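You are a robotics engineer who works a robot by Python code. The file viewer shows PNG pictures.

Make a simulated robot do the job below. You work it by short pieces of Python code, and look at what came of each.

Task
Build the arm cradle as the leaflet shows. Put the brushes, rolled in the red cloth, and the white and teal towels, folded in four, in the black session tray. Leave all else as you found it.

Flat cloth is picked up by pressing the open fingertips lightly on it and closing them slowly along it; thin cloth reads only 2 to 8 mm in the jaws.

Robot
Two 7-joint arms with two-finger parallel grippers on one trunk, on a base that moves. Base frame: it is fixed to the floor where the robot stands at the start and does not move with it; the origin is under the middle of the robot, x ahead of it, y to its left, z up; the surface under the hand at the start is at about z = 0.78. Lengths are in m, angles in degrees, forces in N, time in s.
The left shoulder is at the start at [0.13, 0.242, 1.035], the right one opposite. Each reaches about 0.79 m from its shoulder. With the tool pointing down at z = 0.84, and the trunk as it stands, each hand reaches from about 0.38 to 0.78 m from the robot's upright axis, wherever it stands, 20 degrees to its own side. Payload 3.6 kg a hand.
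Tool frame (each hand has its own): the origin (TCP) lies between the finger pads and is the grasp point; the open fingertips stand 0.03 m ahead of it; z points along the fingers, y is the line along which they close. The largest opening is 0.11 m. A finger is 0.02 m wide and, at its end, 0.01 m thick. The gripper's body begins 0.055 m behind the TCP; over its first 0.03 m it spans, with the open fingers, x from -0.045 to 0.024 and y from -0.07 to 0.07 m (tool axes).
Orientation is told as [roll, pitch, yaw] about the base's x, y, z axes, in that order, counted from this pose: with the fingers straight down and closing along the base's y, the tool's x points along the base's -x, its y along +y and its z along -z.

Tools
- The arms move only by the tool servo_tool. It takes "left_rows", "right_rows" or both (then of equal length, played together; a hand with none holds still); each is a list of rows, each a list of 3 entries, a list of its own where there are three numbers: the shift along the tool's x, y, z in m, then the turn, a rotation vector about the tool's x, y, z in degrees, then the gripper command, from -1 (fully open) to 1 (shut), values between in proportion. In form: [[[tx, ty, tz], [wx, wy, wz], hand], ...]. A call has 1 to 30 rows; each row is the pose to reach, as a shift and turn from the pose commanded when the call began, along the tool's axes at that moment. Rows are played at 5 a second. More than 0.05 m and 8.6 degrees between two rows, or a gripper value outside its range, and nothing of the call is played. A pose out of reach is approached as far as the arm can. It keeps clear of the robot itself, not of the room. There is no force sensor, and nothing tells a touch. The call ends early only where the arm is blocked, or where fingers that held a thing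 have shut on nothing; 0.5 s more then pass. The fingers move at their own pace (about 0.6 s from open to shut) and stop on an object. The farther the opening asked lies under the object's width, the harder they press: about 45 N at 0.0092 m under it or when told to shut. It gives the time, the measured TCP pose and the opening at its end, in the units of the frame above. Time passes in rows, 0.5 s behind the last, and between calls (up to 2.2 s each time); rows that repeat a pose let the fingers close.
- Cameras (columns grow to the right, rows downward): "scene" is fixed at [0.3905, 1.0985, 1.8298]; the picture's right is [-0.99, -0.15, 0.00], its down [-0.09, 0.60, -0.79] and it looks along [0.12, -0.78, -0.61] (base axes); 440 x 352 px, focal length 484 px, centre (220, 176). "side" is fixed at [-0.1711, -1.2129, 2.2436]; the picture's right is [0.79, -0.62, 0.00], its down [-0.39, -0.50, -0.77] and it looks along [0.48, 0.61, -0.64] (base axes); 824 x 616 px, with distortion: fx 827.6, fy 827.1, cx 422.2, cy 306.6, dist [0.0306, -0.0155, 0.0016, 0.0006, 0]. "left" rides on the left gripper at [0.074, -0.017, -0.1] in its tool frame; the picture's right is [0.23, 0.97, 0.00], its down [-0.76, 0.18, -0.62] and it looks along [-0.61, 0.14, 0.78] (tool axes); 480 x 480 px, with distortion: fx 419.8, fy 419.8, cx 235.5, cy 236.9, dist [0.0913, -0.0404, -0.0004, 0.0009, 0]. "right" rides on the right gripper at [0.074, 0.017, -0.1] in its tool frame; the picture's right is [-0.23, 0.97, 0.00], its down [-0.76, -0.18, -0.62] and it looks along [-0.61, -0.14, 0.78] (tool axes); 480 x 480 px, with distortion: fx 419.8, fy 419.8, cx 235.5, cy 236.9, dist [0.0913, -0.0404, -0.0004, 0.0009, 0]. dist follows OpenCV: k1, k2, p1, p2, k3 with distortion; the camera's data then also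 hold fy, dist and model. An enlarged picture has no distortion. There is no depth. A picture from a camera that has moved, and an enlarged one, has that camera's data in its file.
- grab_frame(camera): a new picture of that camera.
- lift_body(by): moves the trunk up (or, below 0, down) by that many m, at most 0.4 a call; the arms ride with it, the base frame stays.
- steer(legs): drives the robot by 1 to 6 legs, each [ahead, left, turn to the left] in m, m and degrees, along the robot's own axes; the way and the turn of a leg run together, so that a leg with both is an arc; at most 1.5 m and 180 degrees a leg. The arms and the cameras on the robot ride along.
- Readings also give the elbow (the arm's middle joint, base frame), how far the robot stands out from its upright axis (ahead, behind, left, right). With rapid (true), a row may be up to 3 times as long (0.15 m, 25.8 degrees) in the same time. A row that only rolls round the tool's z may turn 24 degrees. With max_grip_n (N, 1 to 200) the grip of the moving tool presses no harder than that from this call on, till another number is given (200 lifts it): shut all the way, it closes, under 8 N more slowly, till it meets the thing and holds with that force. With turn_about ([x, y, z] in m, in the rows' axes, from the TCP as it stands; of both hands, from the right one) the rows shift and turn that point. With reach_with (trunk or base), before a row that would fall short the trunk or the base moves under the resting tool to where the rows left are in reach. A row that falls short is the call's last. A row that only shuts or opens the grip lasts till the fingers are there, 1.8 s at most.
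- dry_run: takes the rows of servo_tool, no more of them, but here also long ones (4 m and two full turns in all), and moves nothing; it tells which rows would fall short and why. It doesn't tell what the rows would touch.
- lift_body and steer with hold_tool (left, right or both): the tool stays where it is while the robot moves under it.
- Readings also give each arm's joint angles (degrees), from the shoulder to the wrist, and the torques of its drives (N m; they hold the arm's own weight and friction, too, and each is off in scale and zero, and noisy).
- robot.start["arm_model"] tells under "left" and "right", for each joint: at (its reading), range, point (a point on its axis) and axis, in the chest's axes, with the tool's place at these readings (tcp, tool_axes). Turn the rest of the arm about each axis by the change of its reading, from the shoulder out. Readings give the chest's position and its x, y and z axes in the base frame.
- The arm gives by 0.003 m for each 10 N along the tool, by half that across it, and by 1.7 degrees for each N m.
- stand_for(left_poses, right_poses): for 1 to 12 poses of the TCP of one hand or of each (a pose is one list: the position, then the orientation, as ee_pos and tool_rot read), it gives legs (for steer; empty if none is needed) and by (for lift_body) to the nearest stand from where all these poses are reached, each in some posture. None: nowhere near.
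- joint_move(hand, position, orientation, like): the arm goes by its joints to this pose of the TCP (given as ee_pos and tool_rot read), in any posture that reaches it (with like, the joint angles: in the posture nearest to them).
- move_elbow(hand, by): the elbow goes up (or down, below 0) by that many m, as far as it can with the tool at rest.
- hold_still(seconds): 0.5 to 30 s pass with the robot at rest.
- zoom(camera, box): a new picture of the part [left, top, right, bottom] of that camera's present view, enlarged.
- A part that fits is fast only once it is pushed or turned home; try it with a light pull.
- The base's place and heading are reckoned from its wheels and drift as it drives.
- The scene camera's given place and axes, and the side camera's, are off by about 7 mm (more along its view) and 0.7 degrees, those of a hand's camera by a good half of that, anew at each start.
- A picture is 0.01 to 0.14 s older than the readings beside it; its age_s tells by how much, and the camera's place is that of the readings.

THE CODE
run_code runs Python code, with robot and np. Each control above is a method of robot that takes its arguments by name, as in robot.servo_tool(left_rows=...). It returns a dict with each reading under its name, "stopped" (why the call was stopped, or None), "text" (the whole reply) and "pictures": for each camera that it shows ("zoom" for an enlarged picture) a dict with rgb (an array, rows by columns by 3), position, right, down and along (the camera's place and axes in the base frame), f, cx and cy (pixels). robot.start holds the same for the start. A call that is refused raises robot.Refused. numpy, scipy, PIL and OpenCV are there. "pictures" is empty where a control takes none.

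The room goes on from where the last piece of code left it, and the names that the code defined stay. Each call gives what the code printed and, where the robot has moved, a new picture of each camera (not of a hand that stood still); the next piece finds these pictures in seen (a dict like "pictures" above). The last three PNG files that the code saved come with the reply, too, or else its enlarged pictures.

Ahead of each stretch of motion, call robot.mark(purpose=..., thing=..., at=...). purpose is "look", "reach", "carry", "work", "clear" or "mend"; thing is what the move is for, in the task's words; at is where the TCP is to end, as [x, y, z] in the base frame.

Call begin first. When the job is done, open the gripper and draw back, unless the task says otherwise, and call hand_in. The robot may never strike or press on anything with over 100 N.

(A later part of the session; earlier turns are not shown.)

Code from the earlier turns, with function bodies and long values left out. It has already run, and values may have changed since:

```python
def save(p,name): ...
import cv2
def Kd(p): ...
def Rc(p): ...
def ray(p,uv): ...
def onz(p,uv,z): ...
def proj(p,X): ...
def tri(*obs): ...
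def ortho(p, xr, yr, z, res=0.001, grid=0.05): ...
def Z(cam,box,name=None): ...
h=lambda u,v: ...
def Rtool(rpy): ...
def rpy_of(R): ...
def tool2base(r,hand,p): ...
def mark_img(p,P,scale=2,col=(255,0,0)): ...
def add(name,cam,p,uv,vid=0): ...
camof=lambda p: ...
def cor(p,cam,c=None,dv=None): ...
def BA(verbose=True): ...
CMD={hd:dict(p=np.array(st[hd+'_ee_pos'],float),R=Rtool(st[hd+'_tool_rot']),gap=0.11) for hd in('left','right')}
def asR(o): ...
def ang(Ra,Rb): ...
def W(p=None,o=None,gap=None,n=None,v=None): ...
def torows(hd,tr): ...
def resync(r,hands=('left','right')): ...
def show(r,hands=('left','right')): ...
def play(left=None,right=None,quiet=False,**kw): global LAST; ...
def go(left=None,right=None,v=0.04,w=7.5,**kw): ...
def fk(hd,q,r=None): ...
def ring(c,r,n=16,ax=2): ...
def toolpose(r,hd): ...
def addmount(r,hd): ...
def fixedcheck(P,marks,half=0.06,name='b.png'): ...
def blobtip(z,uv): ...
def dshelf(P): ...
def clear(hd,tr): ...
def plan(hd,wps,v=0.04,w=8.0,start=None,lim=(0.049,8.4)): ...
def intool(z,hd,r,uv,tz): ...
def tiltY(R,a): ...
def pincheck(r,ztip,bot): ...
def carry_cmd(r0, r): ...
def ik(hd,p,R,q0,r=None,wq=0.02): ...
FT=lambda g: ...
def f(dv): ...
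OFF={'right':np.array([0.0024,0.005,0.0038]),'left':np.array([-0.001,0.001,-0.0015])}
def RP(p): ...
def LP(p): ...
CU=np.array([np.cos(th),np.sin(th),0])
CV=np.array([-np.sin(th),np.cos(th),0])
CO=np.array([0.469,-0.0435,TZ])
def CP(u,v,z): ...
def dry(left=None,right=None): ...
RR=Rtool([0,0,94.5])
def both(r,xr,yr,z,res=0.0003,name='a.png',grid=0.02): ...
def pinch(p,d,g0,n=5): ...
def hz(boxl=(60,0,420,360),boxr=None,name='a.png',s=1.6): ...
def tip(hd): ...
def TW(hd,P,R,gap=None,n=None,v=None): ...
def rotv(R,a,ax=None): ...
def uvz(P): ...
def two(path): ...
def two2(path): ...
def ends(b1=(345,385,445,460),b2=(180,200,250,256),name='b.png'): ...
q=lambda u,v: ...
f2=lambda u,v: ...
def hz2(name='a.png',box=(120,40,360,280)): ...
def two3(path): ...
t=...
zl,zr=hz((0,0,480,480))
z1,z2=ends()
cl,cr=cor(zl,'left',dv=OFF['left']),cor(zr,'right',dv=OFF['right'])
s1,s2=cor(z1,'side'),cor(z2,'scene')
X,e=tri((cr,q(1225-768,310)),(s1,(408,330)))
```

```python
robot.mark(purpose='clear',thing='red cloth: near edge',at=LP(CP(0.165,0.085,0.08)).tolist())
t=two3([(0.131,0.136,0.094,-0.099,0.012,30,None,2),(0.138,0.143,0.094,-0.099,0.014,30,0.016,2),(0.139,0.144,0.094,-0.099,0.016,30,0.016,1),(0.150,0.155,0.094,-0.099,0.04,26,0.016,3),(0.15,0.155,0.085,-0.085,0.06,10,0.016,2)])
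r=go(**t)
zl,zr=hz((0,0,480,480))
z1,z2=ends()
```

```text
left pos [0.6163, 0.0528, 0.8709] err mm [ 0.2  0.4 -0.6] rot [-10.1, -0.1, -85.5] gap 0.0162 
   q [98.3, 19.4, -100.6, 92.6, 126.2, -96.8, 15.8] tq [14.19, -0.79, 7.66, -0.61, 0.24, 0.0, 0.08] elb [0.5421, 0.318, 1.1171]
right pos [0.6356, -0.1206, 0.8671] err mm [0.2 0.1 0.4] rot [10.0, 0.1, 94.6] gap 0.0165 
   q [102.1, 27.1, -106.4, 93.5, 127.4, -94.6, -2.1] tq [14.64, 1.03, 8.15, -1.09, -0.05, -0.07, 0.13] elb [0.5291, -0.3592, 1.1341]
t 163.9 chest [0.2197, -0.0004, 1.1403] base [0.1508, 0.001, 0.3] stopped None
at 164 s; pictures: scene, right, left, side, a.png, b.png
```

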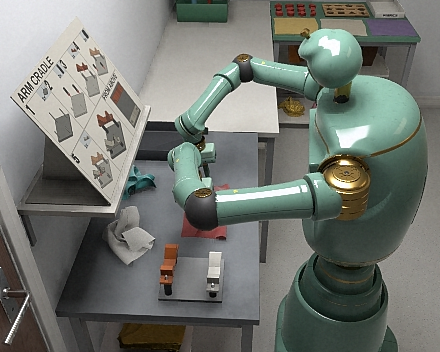

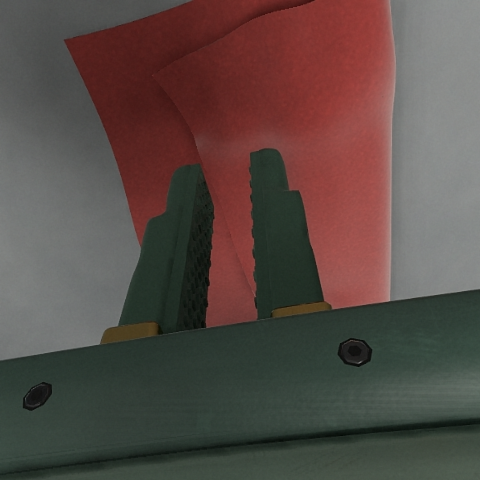

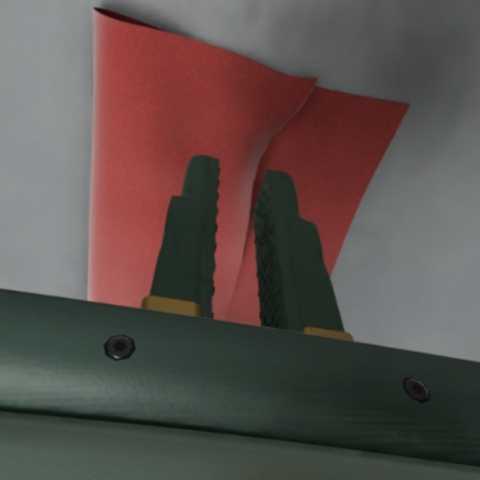

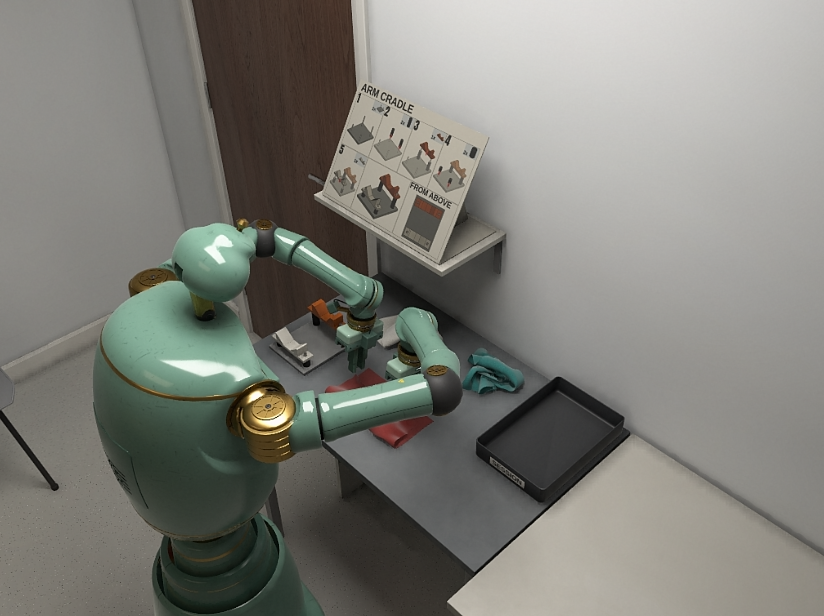

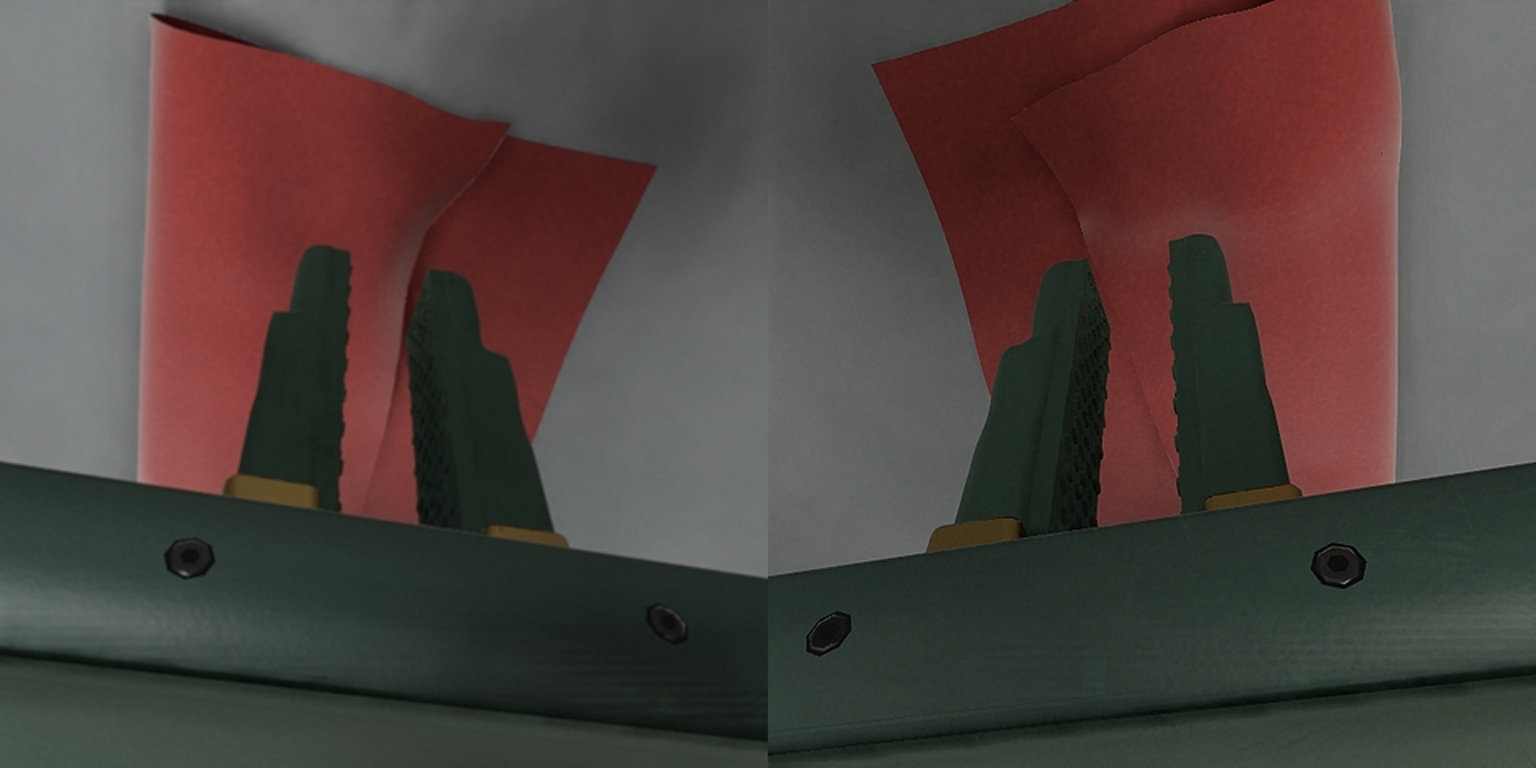

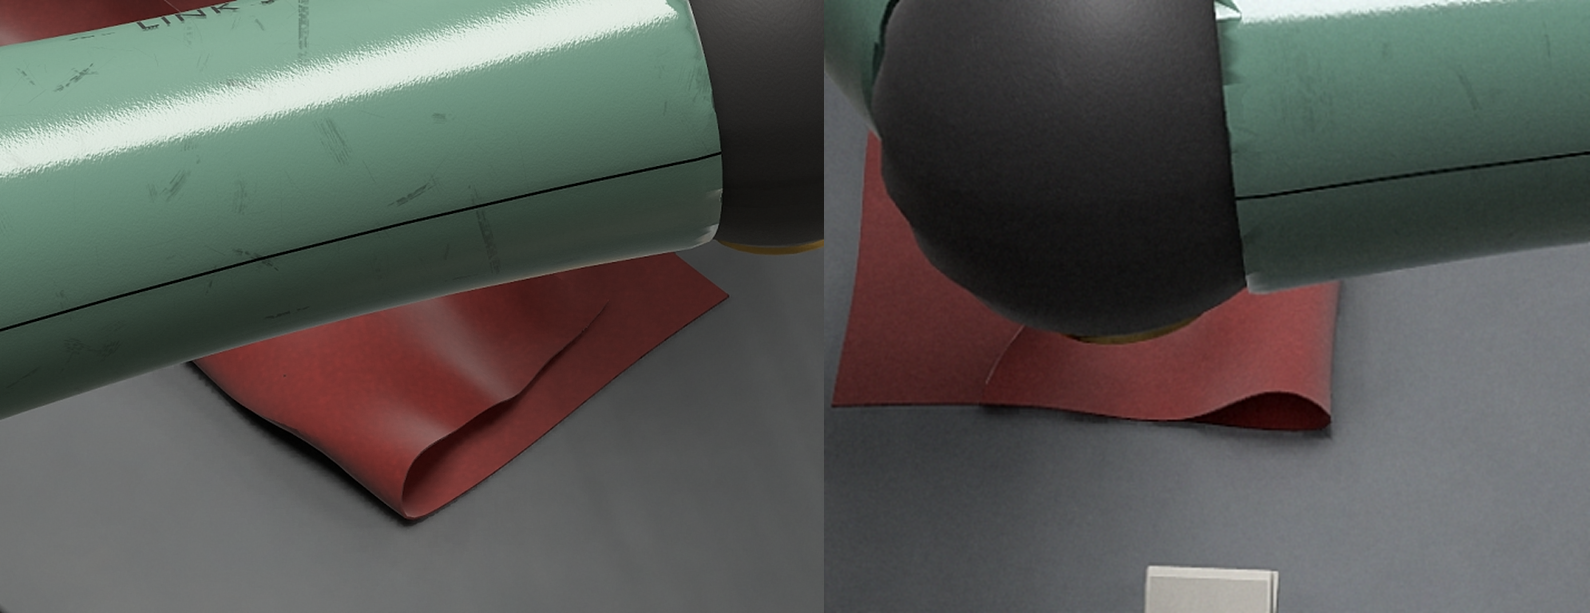

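```python
def orthoU(p,ur,vr,z,res=0.0004,grid=0.02):
    us=np.arange(ur[1],ur[0],-res);vs=np.arange(vr[1],vr[0],-res);Vv,Uu=np.meshgrid(vs,us)
    P=CO+Uu.ravel()[:,None]*CU+Vv.ravel()[:,None]*CV+[0,0,z]
    uv=proj(p,P).astype('float32').reshape(len(us),len(vs),2)
    im=np.ascontiguousarray(cv2.remap(np.asarray(p['rgb']).astype('uint8'),uv[...,0],uv[...,1],cv2.INTER_CUBIC));im=cv2.convertScaleAbs(im,alpha=1.4)
    ov=im.copy();gu=np.arange(np.ceil(ur[0]/grid)*grid,ur[1],grid);gv=np.arange(np.ceil(vr[0]/grid)*grid,vr[1],grid)
    for x in gu: r_=int(round((ur[1]-x)/res));cv2.line(ov,(0,r_),(im.shape[1],r_),(255,255,0),1)
    for y in gv: c_=int(round((vr[1]-y)/res));cv2.line(ov,(c_,0),(c_,im.shape[0]),(255,255,0),1)
    im=cv2.addWeighted(ov,0.2,im,0.8,0)
    for x in gu: cv2.putText(im,'%.2f'%x,(0,int(round((ur[1]-x)/res))),0,0.38,(255,255,0),1)
    for y in gv: cv2.putText(im,'%.2f'%y,(int(round((vr[1]-y)/res))-14,10),0,0.36,(255,255,0),1)
    return im
def bothU(ur,vr,z,res=0.0004,name='a.png'):
    zl=Z('left',[0,0,480,480]);zr=Z('right',[0,0,480,480])
    save(np.vstack([orthoU(cor(zl,'left',dv=OFF['left']),ur,vr,z,res),orthoU(cor(zr,'right',dv=OFF['right']),ur,vr,z,res)]),name);return zl,zr
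zl,zr=bothU((0.05,0.23),(-0.16,0.15),0.004,0.00033)
```

```text
at 164 s; pictures: a.png
```

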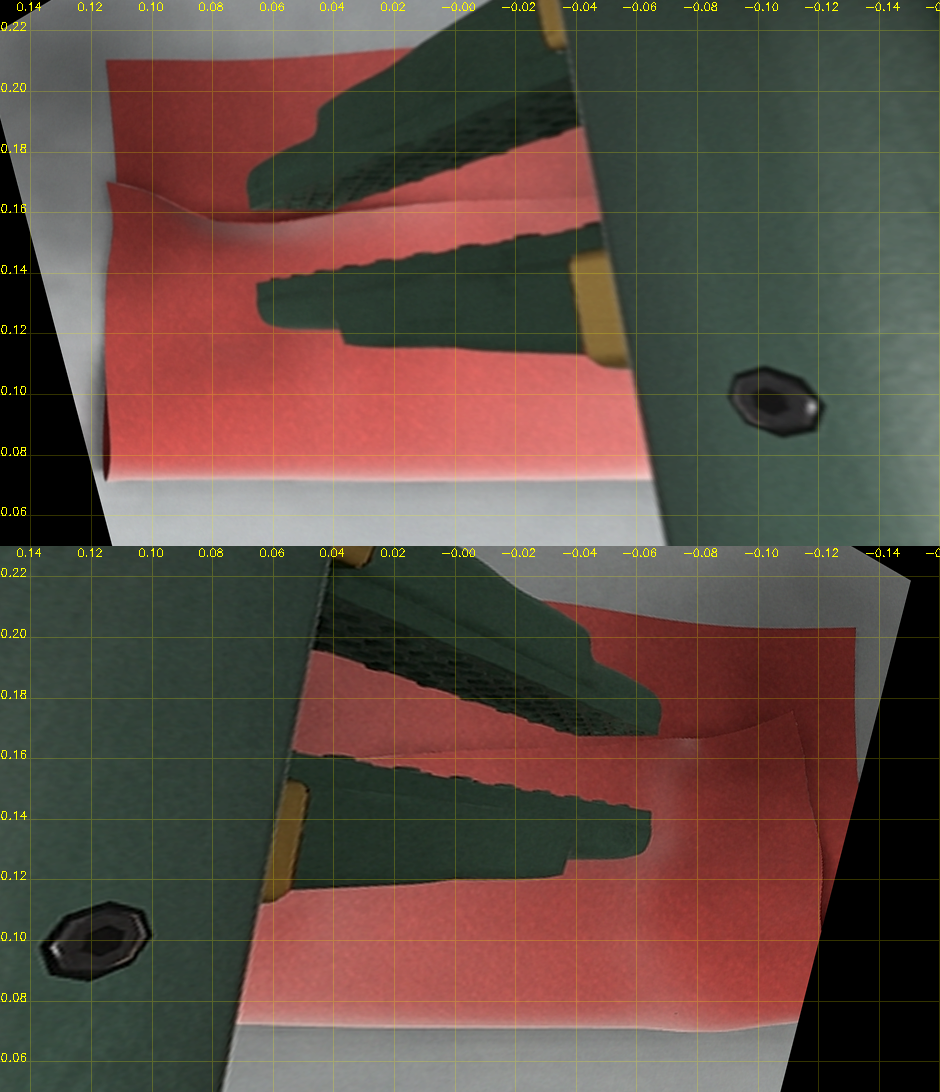

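```python
RF=Rtool([0,0,4.5])
robot.mark(purpose='work',thing='brushes in the red cloth: roll the bundle back to the hem',at=LP(CP(0.044,0,0.044)).tolist())
wl=[TW('left',CP(0.125,0.03,0.055),Rtool([0,0,-25]),0.07,8),TW('left',CP(0.114,0.0,0.032),RF,0.07,4),TW('left',CP(0.114,0.0,0.0135),RF,0.07,3)]
wr=[TW('right',CP(0.10,-0.19,0.05),RR,0.03,5)]
d=dry(left=wl,right=wr);assert 'every row' in d['text']
r=go(left=wl,right=wr)
zl,zr=hz((0,0,480,480))
z1,z2=ends()
```

```text
every row is in reach
left pos [0.5816, -0.0358, 0.8288] err mm [-0.  -0.2  3.3] rot [-0.8, 0.0, 4.3] gap 0.0699 
   q [106.0, 1.1, -117.9, 93.0, 114.0, -72.2, 114.0] tq [10.94, 0.63, 4.06, -1.57, -0.17, -0.3, 0.18] elb [0.5509, 0.2219, 1.152]
right pos [0.5838, -0.2298, 0.8574] err mm [0.2 0.3 0.2] rot [0.0, 0.0, 94.4] gap 0.0304 
   q [102.7, 52.2, -109.9, 118.5, 107.3, -87.1, -1.7] tq [10.94, 0.03, 8.16, -0.64, -0.16, -0.02, 0.09] elb [0.451, -0.4721, 1.1348]
t 168.1 chest [0.2184, -0.0002, 1.1418] base [0.1508, 0.001, 0.3] stopped None
at 168 s; pictures: scene, right, left, side, a.png, b.png
```

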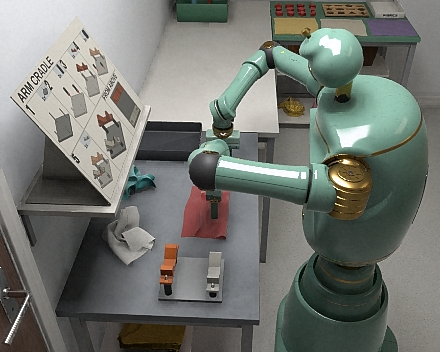

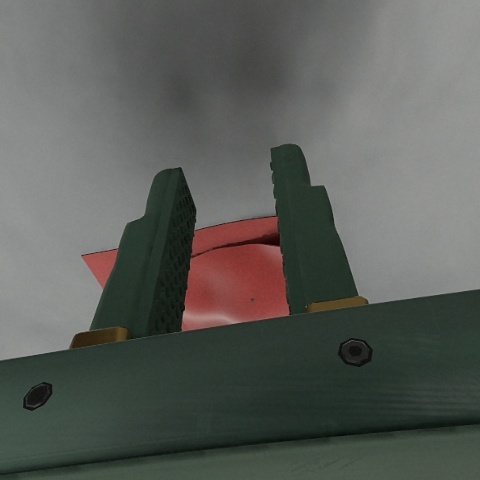

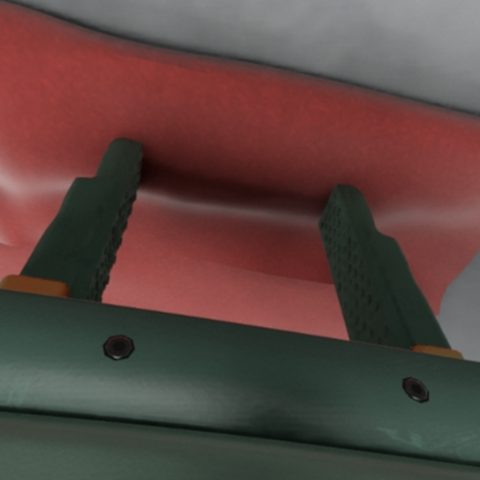

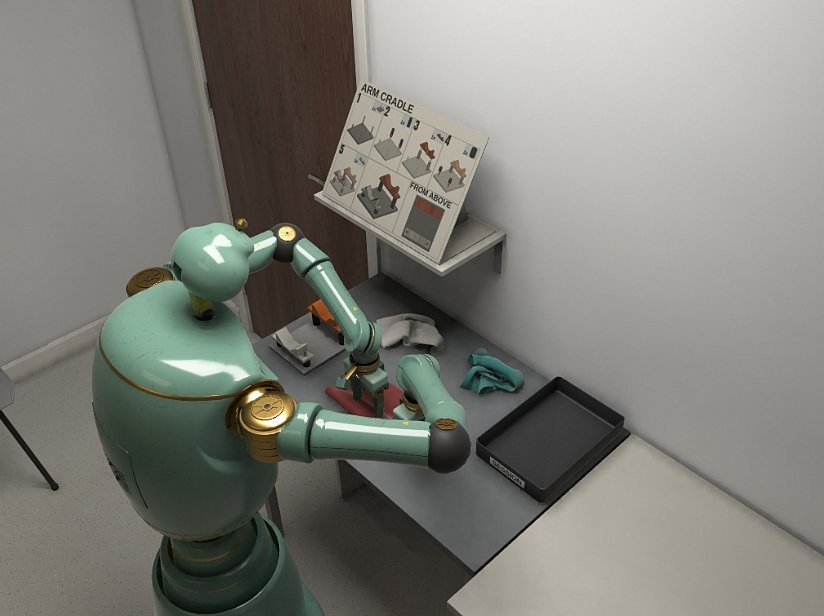

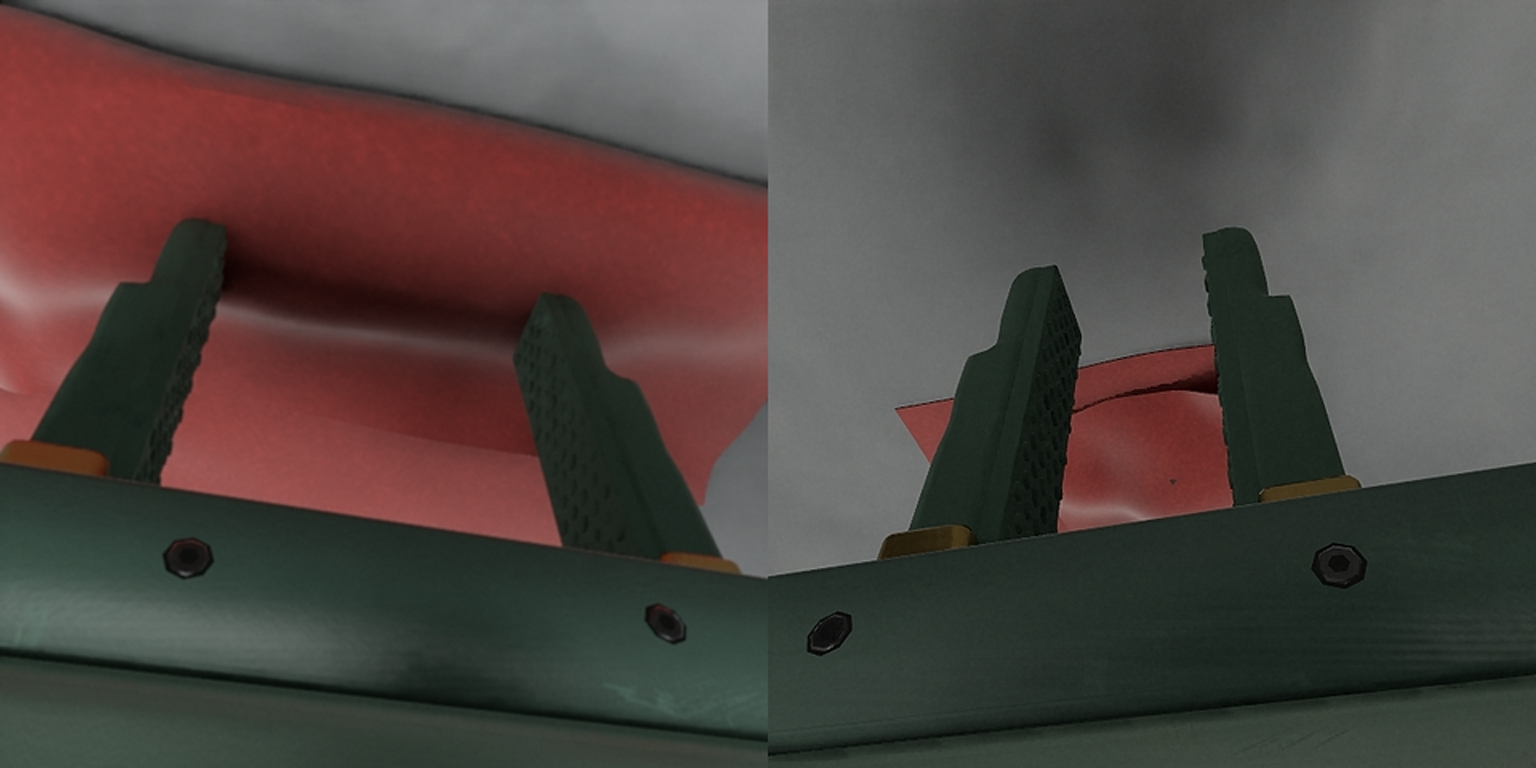

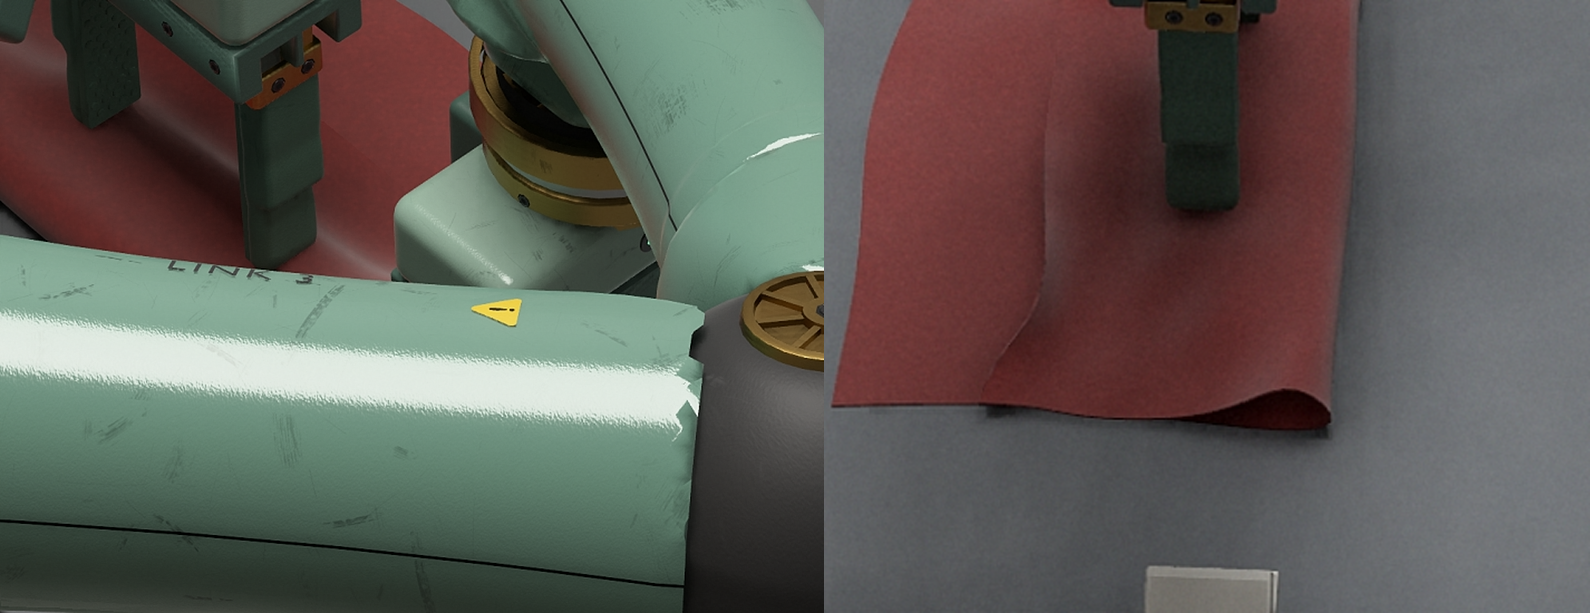

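```python
r=go(left=[TW('left',CP(0.110,0.0,0.015),RF,0.07,1),TW('left',CP(0.074,0.0,0.015),RF,0.07,6)])
def sceneU(name='b.png',z=0.006,ur=(-0.02,0.25),vr=(-0.16,0.16)):
    z2=Z('scene',[165,175,275,263]);z1=Z('side',[310,350,460,462])
    save(np.vstack([orthoU(cor(z2,'scene'),ur,vr,z,0.0005),orthoU(cor(z1,'side'),ur,vr,z,0.0005)]),name);return z1,z2
z1,z2=ends(name='a.png');sceneU()
```

```text
left pos [0.5431, -0.0393, 0.8286] err mm [ 1.3 -0.6  1.6] rot [-0.4, -0.3, 4.6] gap 0.0699 
   q [107.8, -0.4, -119.0, 100.3, 110.9, -70.5, 122.8] tq [10.52, -0.16, 5.19, -0.2, 0.32, 0.07, 0.06] elb [0.5489, 0.214, 1.161]
t 169.9 chest [0.2189, -0.0002, 1.1418] base [0.1508, 0.001, 0.3] stopped None
at 170 s; pictures: scene, left, side, a.png, b.png
```

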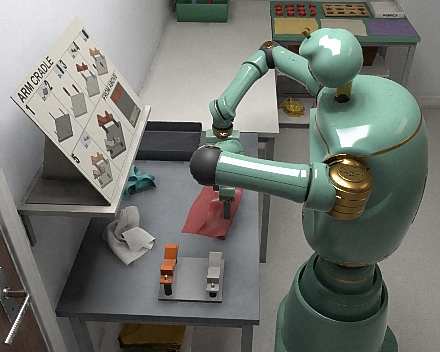

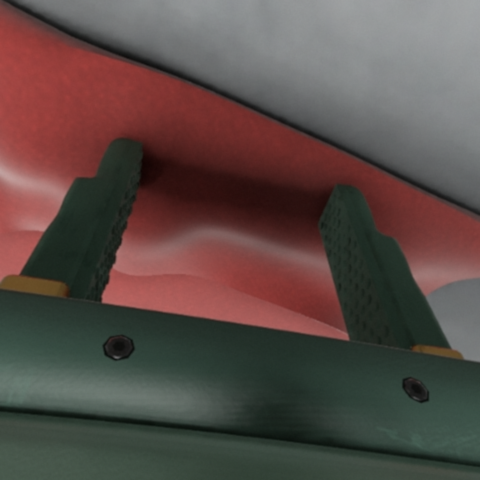

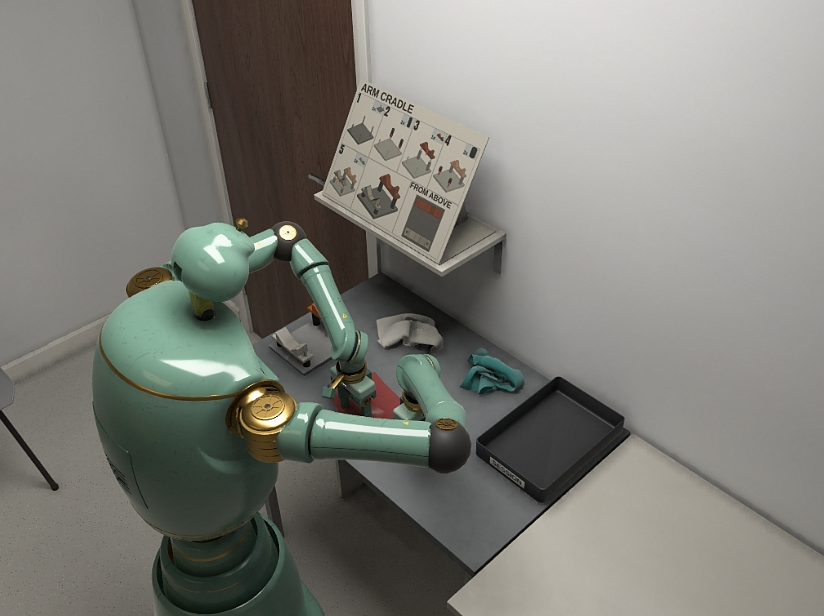

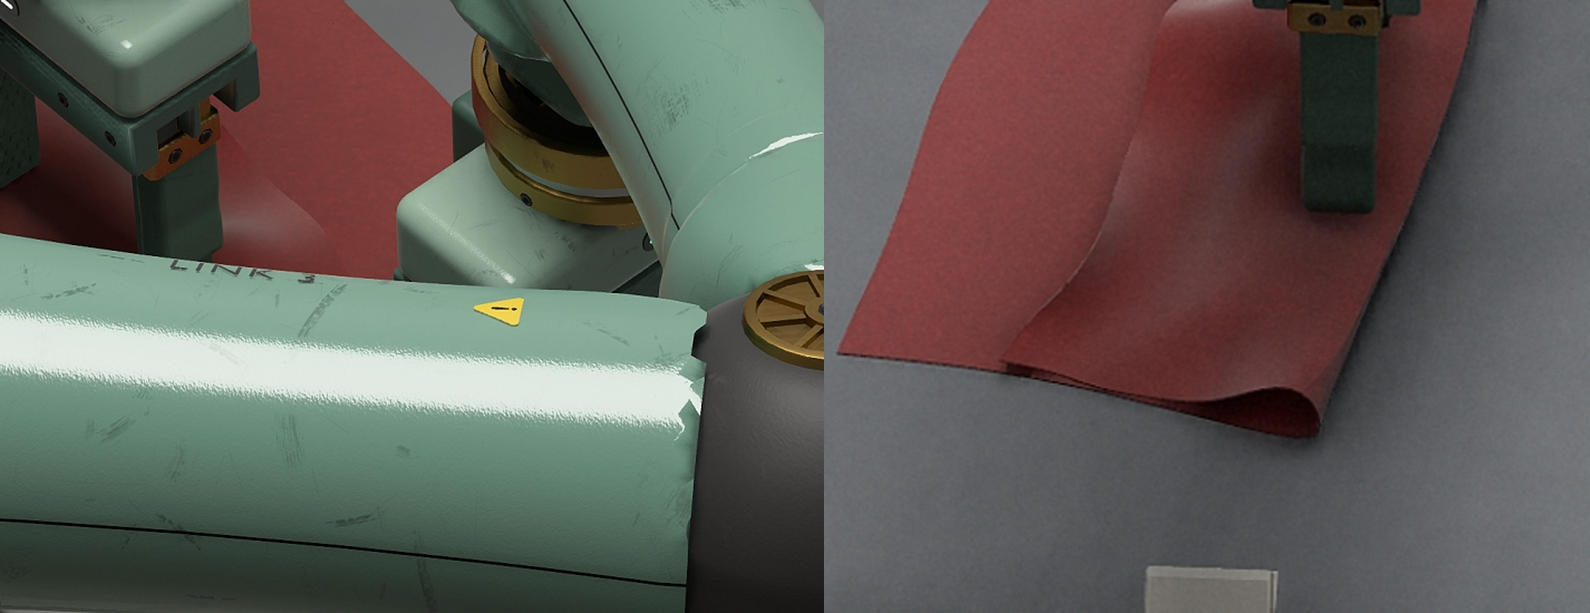

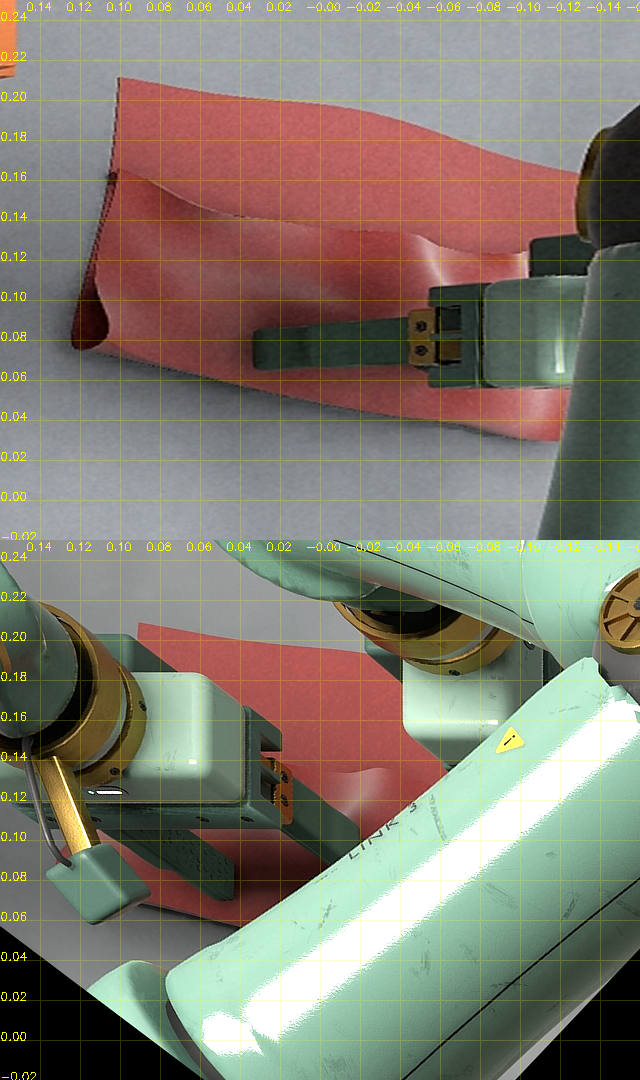

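```python
for c in ['scene','side','left']:
    r=robot.grab_frame(camera=c)
    save(r['pictures'][c], c+'_now.png')
```

```text
at 170 s; pictures: scene_now.png, side_now.png, left_now.png
```

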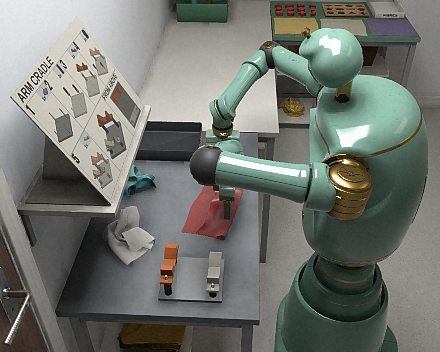

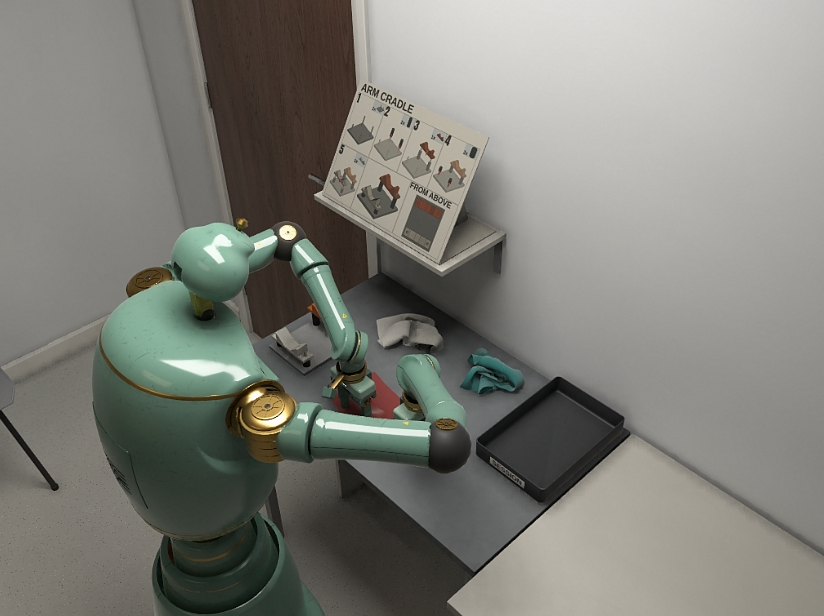

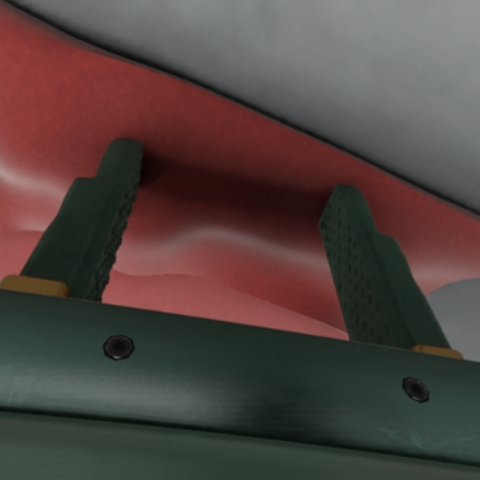

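```python
sceneU('b.png')
zr=Z('right',[0,0,480,480],'c.png')
print(CMD['left']['p'],CMD['right']['p'])
print(uvz(tip('left')),uvz(tip('right')))
```

```text
[ 0.54177188 -0.03869403  0.827     ] [ 0.58359896 -0.23006838  0.8572    ]
[ 0.074 -0.     0.015] [ 0.1  -0.19  0.05]
at 170 s; pictures: b.png, c.png
```

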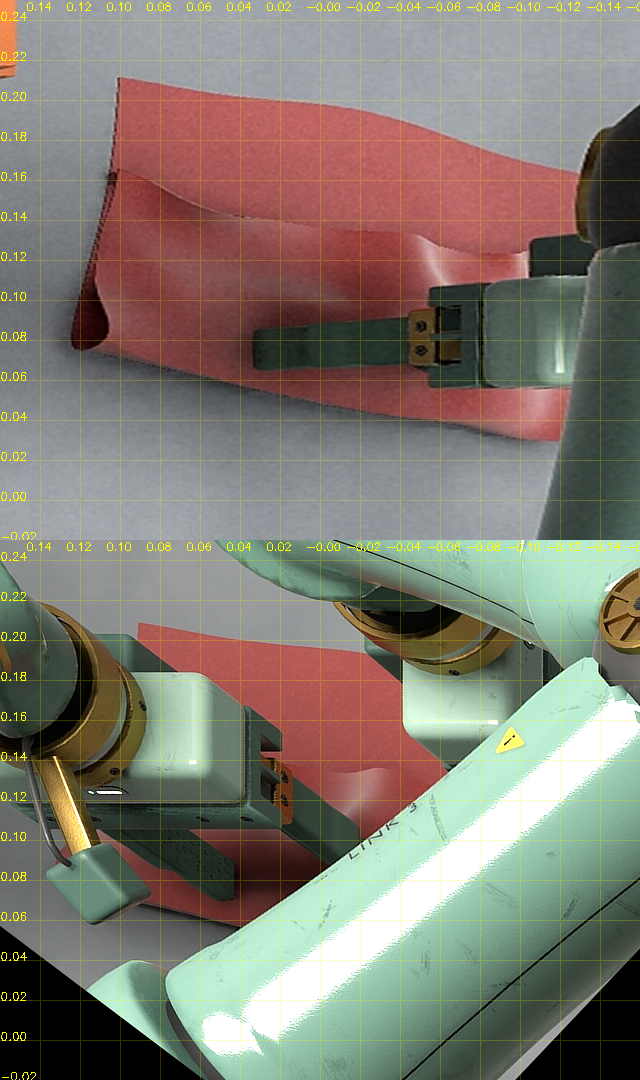

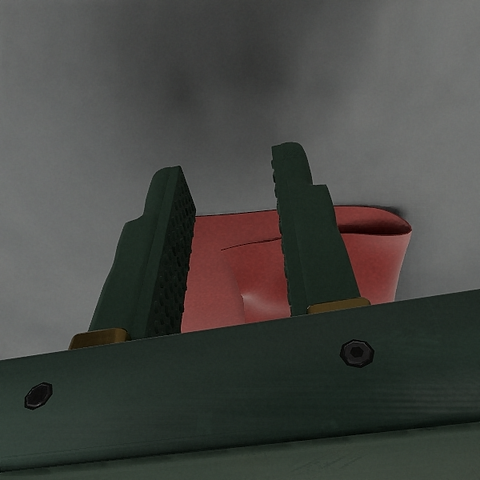

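```python
CU0,CV0=CU.copy(),CV.copy()
yw=np.radians(-6.5);CU=np.array([np.cos(yw),np.sin(yw),0]);CV=np.array([-np.sin(yw),np.cos(yw),0])
RF=Rtool([0,0,-6.5]);RB=Rtool([0,0,173.5]);RL=Rtool([0,0,-96.5]);RR=Rtool([0,0,83.5])
z1,z2=sceneU('b.png')
zl=Z('left',[0,0,480,480]);save(orthoU(cor(zl,'left',dv=OFF['left']),(0.02,0.16),(-0.1,0.14),0.014,0.0003),'a.png')
Lw=[TW('left',tip('left')+[0,0,0.018],CMD['left']['R'],0.07,2),TW('left',CP(0.092,0.018,0.036),RF,0.07,8)]
Rw=[TW('right',CP(0.175,-0.10,0.06),rotv(Rtool([0,0,135]),10),0.06,6),TW('right',CP(0.178,0.02,0.03),rotv(RB,20),0.09,6)]
dry(Lw,Rw)
print(clear('right',plan('right',Rw)))
```

```text
every row is in reach
[0.187 0.171 0.154 0.137 0.12  0.103 0.09  0.079 0.07  0.064 0.063 0.064]
at 170 s; pictures: scene, side, b.png, a.png
```

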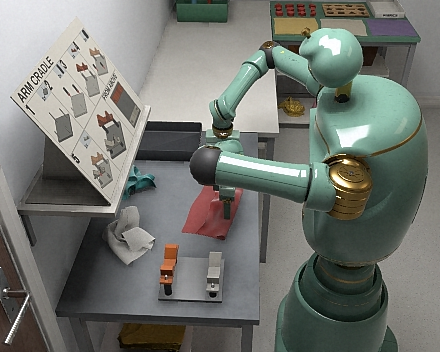

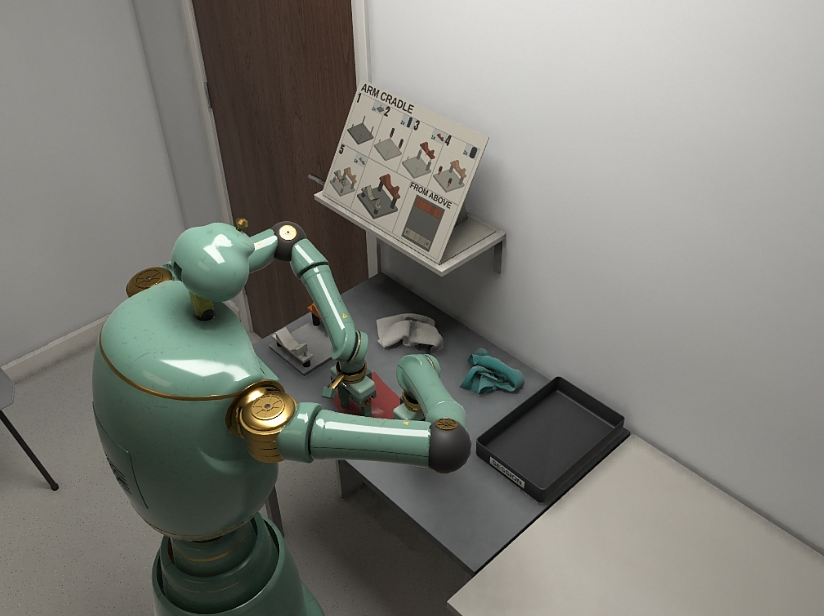

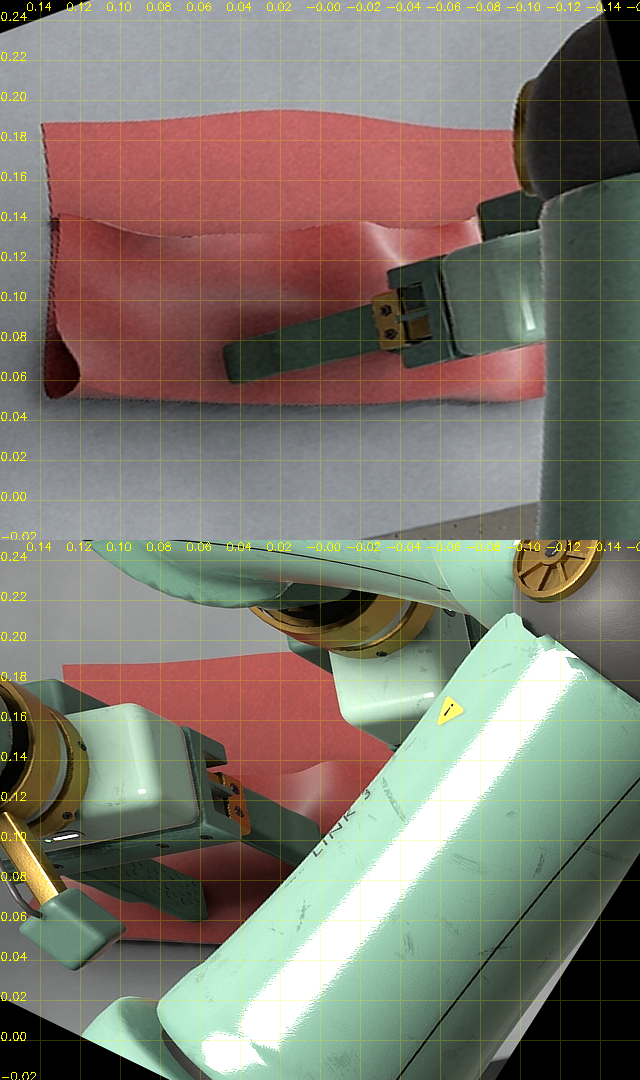

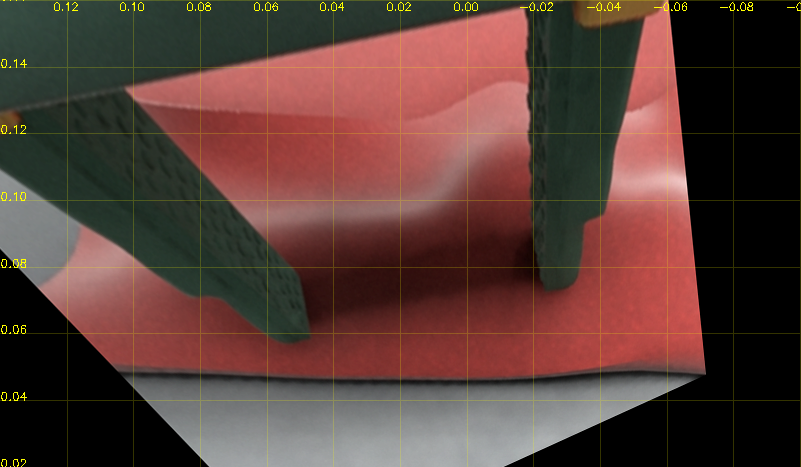

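```python
robot.mark(purpose='reach',thing='red cloth',at=TW('right',CP(0.178,0.02,0.003),rotv(RB,20))['p'].round(3).tolist())
Lw=[TW('left',tip('left')+[0,0,0.016],CMD['left']['R'],0.07,2),TW('left',CP(0.092,0.016,0.031),RF,0.07,5)]
Rw=[TW('right',CP(0.172,-0.10,0.055),rotv(Rtool([0,0,135]),10),0.06,6),TW('right',CP(0.178,0.016,0.02),rotv(RB,20),0.09,6)]
r=go(Lw,Rw);show(r)
zl,zr=hz((0,0,480,480),name='b.png',s=1.2)
save(np.vstack([orthoU(cor(zl,'left',dv=OFF['left']),(0.02,0.21),(-0.12,0.15),0.008,0.0004),orthoU(cor(zr,'right',dv=OFF['right']),(0.02,0.21),(-0.12,0.15),0.004,0.0004)]),'a.png')
```

```text
left pos [0.5618, -0.0385, 0.8424] err mm [ 0.6  0.5 -0.6] rot [0.1, 0.2, -6.7] gap 0.0702 
   q [107.5, 1.0, -116.3, 97.2, 114.7, -74.7, 108.0] tq [13.13, 0.95, 7.37, -1.07, 0.04, 0.06, 0.08] elb [0.5501, 0.2209, 1.161]
right pos [0.6582, -0.0538, 0.8251] err mm [ 0.3  0.1 -0.3] rot [-0.2, -20.4, 173.8] gap 0.0905 
   q [87.5, 11.8, -93.7, 66.1, 132.8, -107.8, -85.7] tq [15.73, 0.1, 7.51, -0.02, -0.04, 0.07, 0.13] elb [0.5411, -0.2768, 1.064]
t 173.1 chest [0.219, -0.0004, 1.1417] base [0.1508, 0.001, 0.3] stopped None
left pos [0.5618, -0.0385, 0.8424] err mm [ 0.6  0.5 -0.6] rot [0.1, 0.2, -6.7] gap 0.0702 
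   q [107.5, 1.0, -116.3, 97.2, 114.7, -74.7, 108.0] tq [13.13, 0.95, 7.37, -1.07, 0.04, 0.06, 0.08] elb [0.5501, 0.2209, 1.161]
right pos [0.6582, -0.0538, 0.8251] err mm [ 0.3  0.1 -0.3] rot [-0.2, -20.4, 173.8] gap 0.0905 
   q [87.5, 11.8, -93.7, 66.1, 132.8, -107.8, -85.7] tq [15.73, 0.1, 7.51, -0.02, -0.04, 0.07, 0.13] elb [0.5411, -0.2768, 1.064]
t 173.1 chest [0.219, -0.0004, 1.1417] base [0.1508, 0.001, 0.3] stopped None
at 173 s; pictures: scene, right, left, side, b.png, a.png
```

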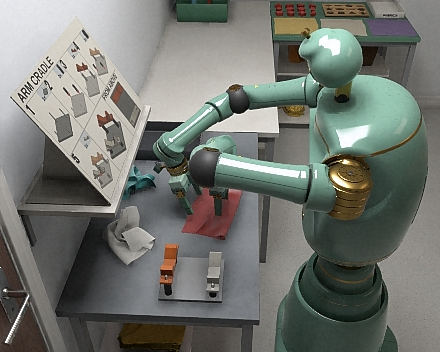

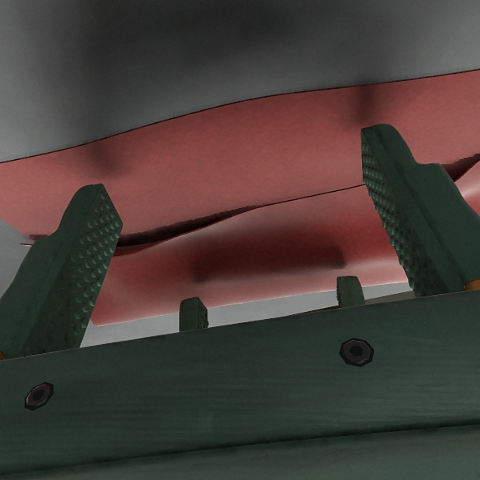

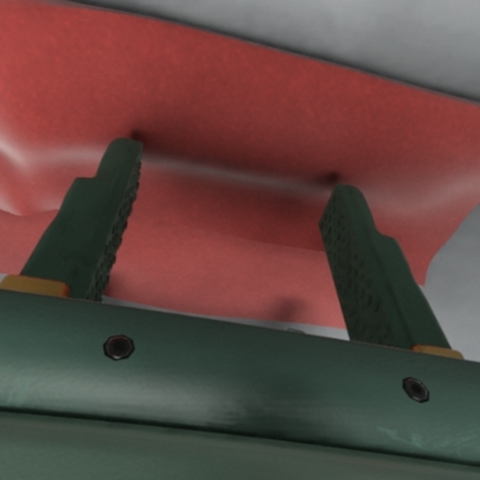

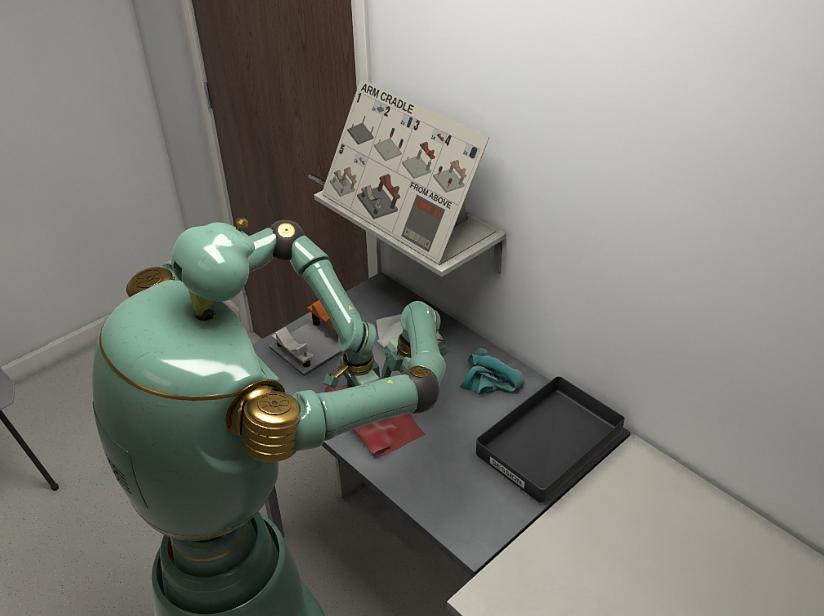

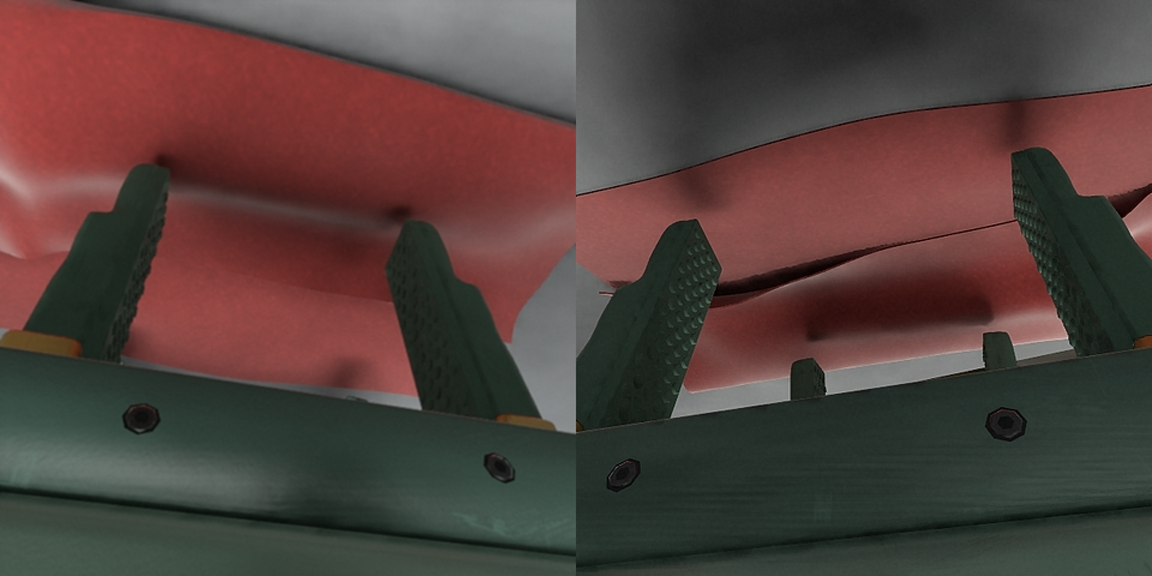

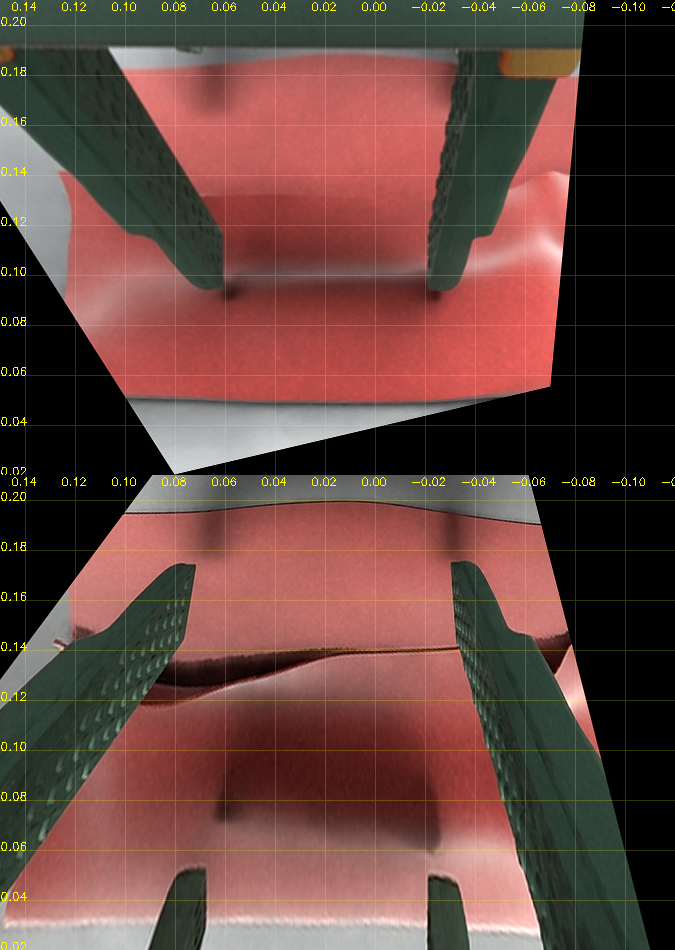

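```python
robot.mark(purpose='work',thing='red cloth',at=TW('left',CP(0.053,0.016,0.015),RF)['p'].round(3).tolist())
Lw=[TW('left',CP(0.089,0.016,0.022),RF,0.07,2),TW('left',CP(0.088,0.016,0.015),RF,0.07,2),TW('left',CP(0.053,0.016,0.015),RF,0.07,6)]
Rw=[TW('right',CP(0.168,0.016,0.008),rotv(RB,20),0.09,2),TW('right',CP(0.167,0.016,0.0025),rotv(RB,20),0.09,2)]
r=go(Lw,Rw)
zl,zr=hz((0,0,480,480),name='b.png',s=1.2)
save(np.vstack([orthoU(cor(zl,'left',dv=OFF['left']),(0.0,0.19),(-0.12,0.15),0.008,0.0004),orthoU(cor(zr,'right',dv=OFF['right']),(0.02,0.21),(-0.12,0.15),0.004,0.0004)]),'a.png')
z1,z2=sceneU('c.png')
```

```text
left pos [0.5227, -0.0346, 0.8271] err mm [0.2 0.  0.1] rot [-0.1, -0.1, -6.5] gap 0.0702 
   q [107.1, 0.3, -118.5, 104.5, 108.7, -71.6, 116.3] tq [11.83, 0.69, 6.1, -0.45, 0.12, -0.05, 0.09] elb [0.5498, 0.2181, 1.1578]
right pos [0.6477, -0.0528, 0.8097] err mm [ 0.8 -0.1  1.8] rot [0.2, -20.2, 173.6] gap 0.0905 
   q [85.8, 12.3, -94.1, 68.0, 130.2, -105.8, -85.1] tq [12.65, 0.41, 6.3, 0.01, -0.08, 0.21, 0.03] elb [0.538, -0.28, 1.055]
t 175.4 chest [0.2185, -0.0003, 1.1417] base [0.1508, 0.001, 0.3] stopped None
at 176 s; pictures: scene, right, left, side, b.png, a.png, c.png
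```

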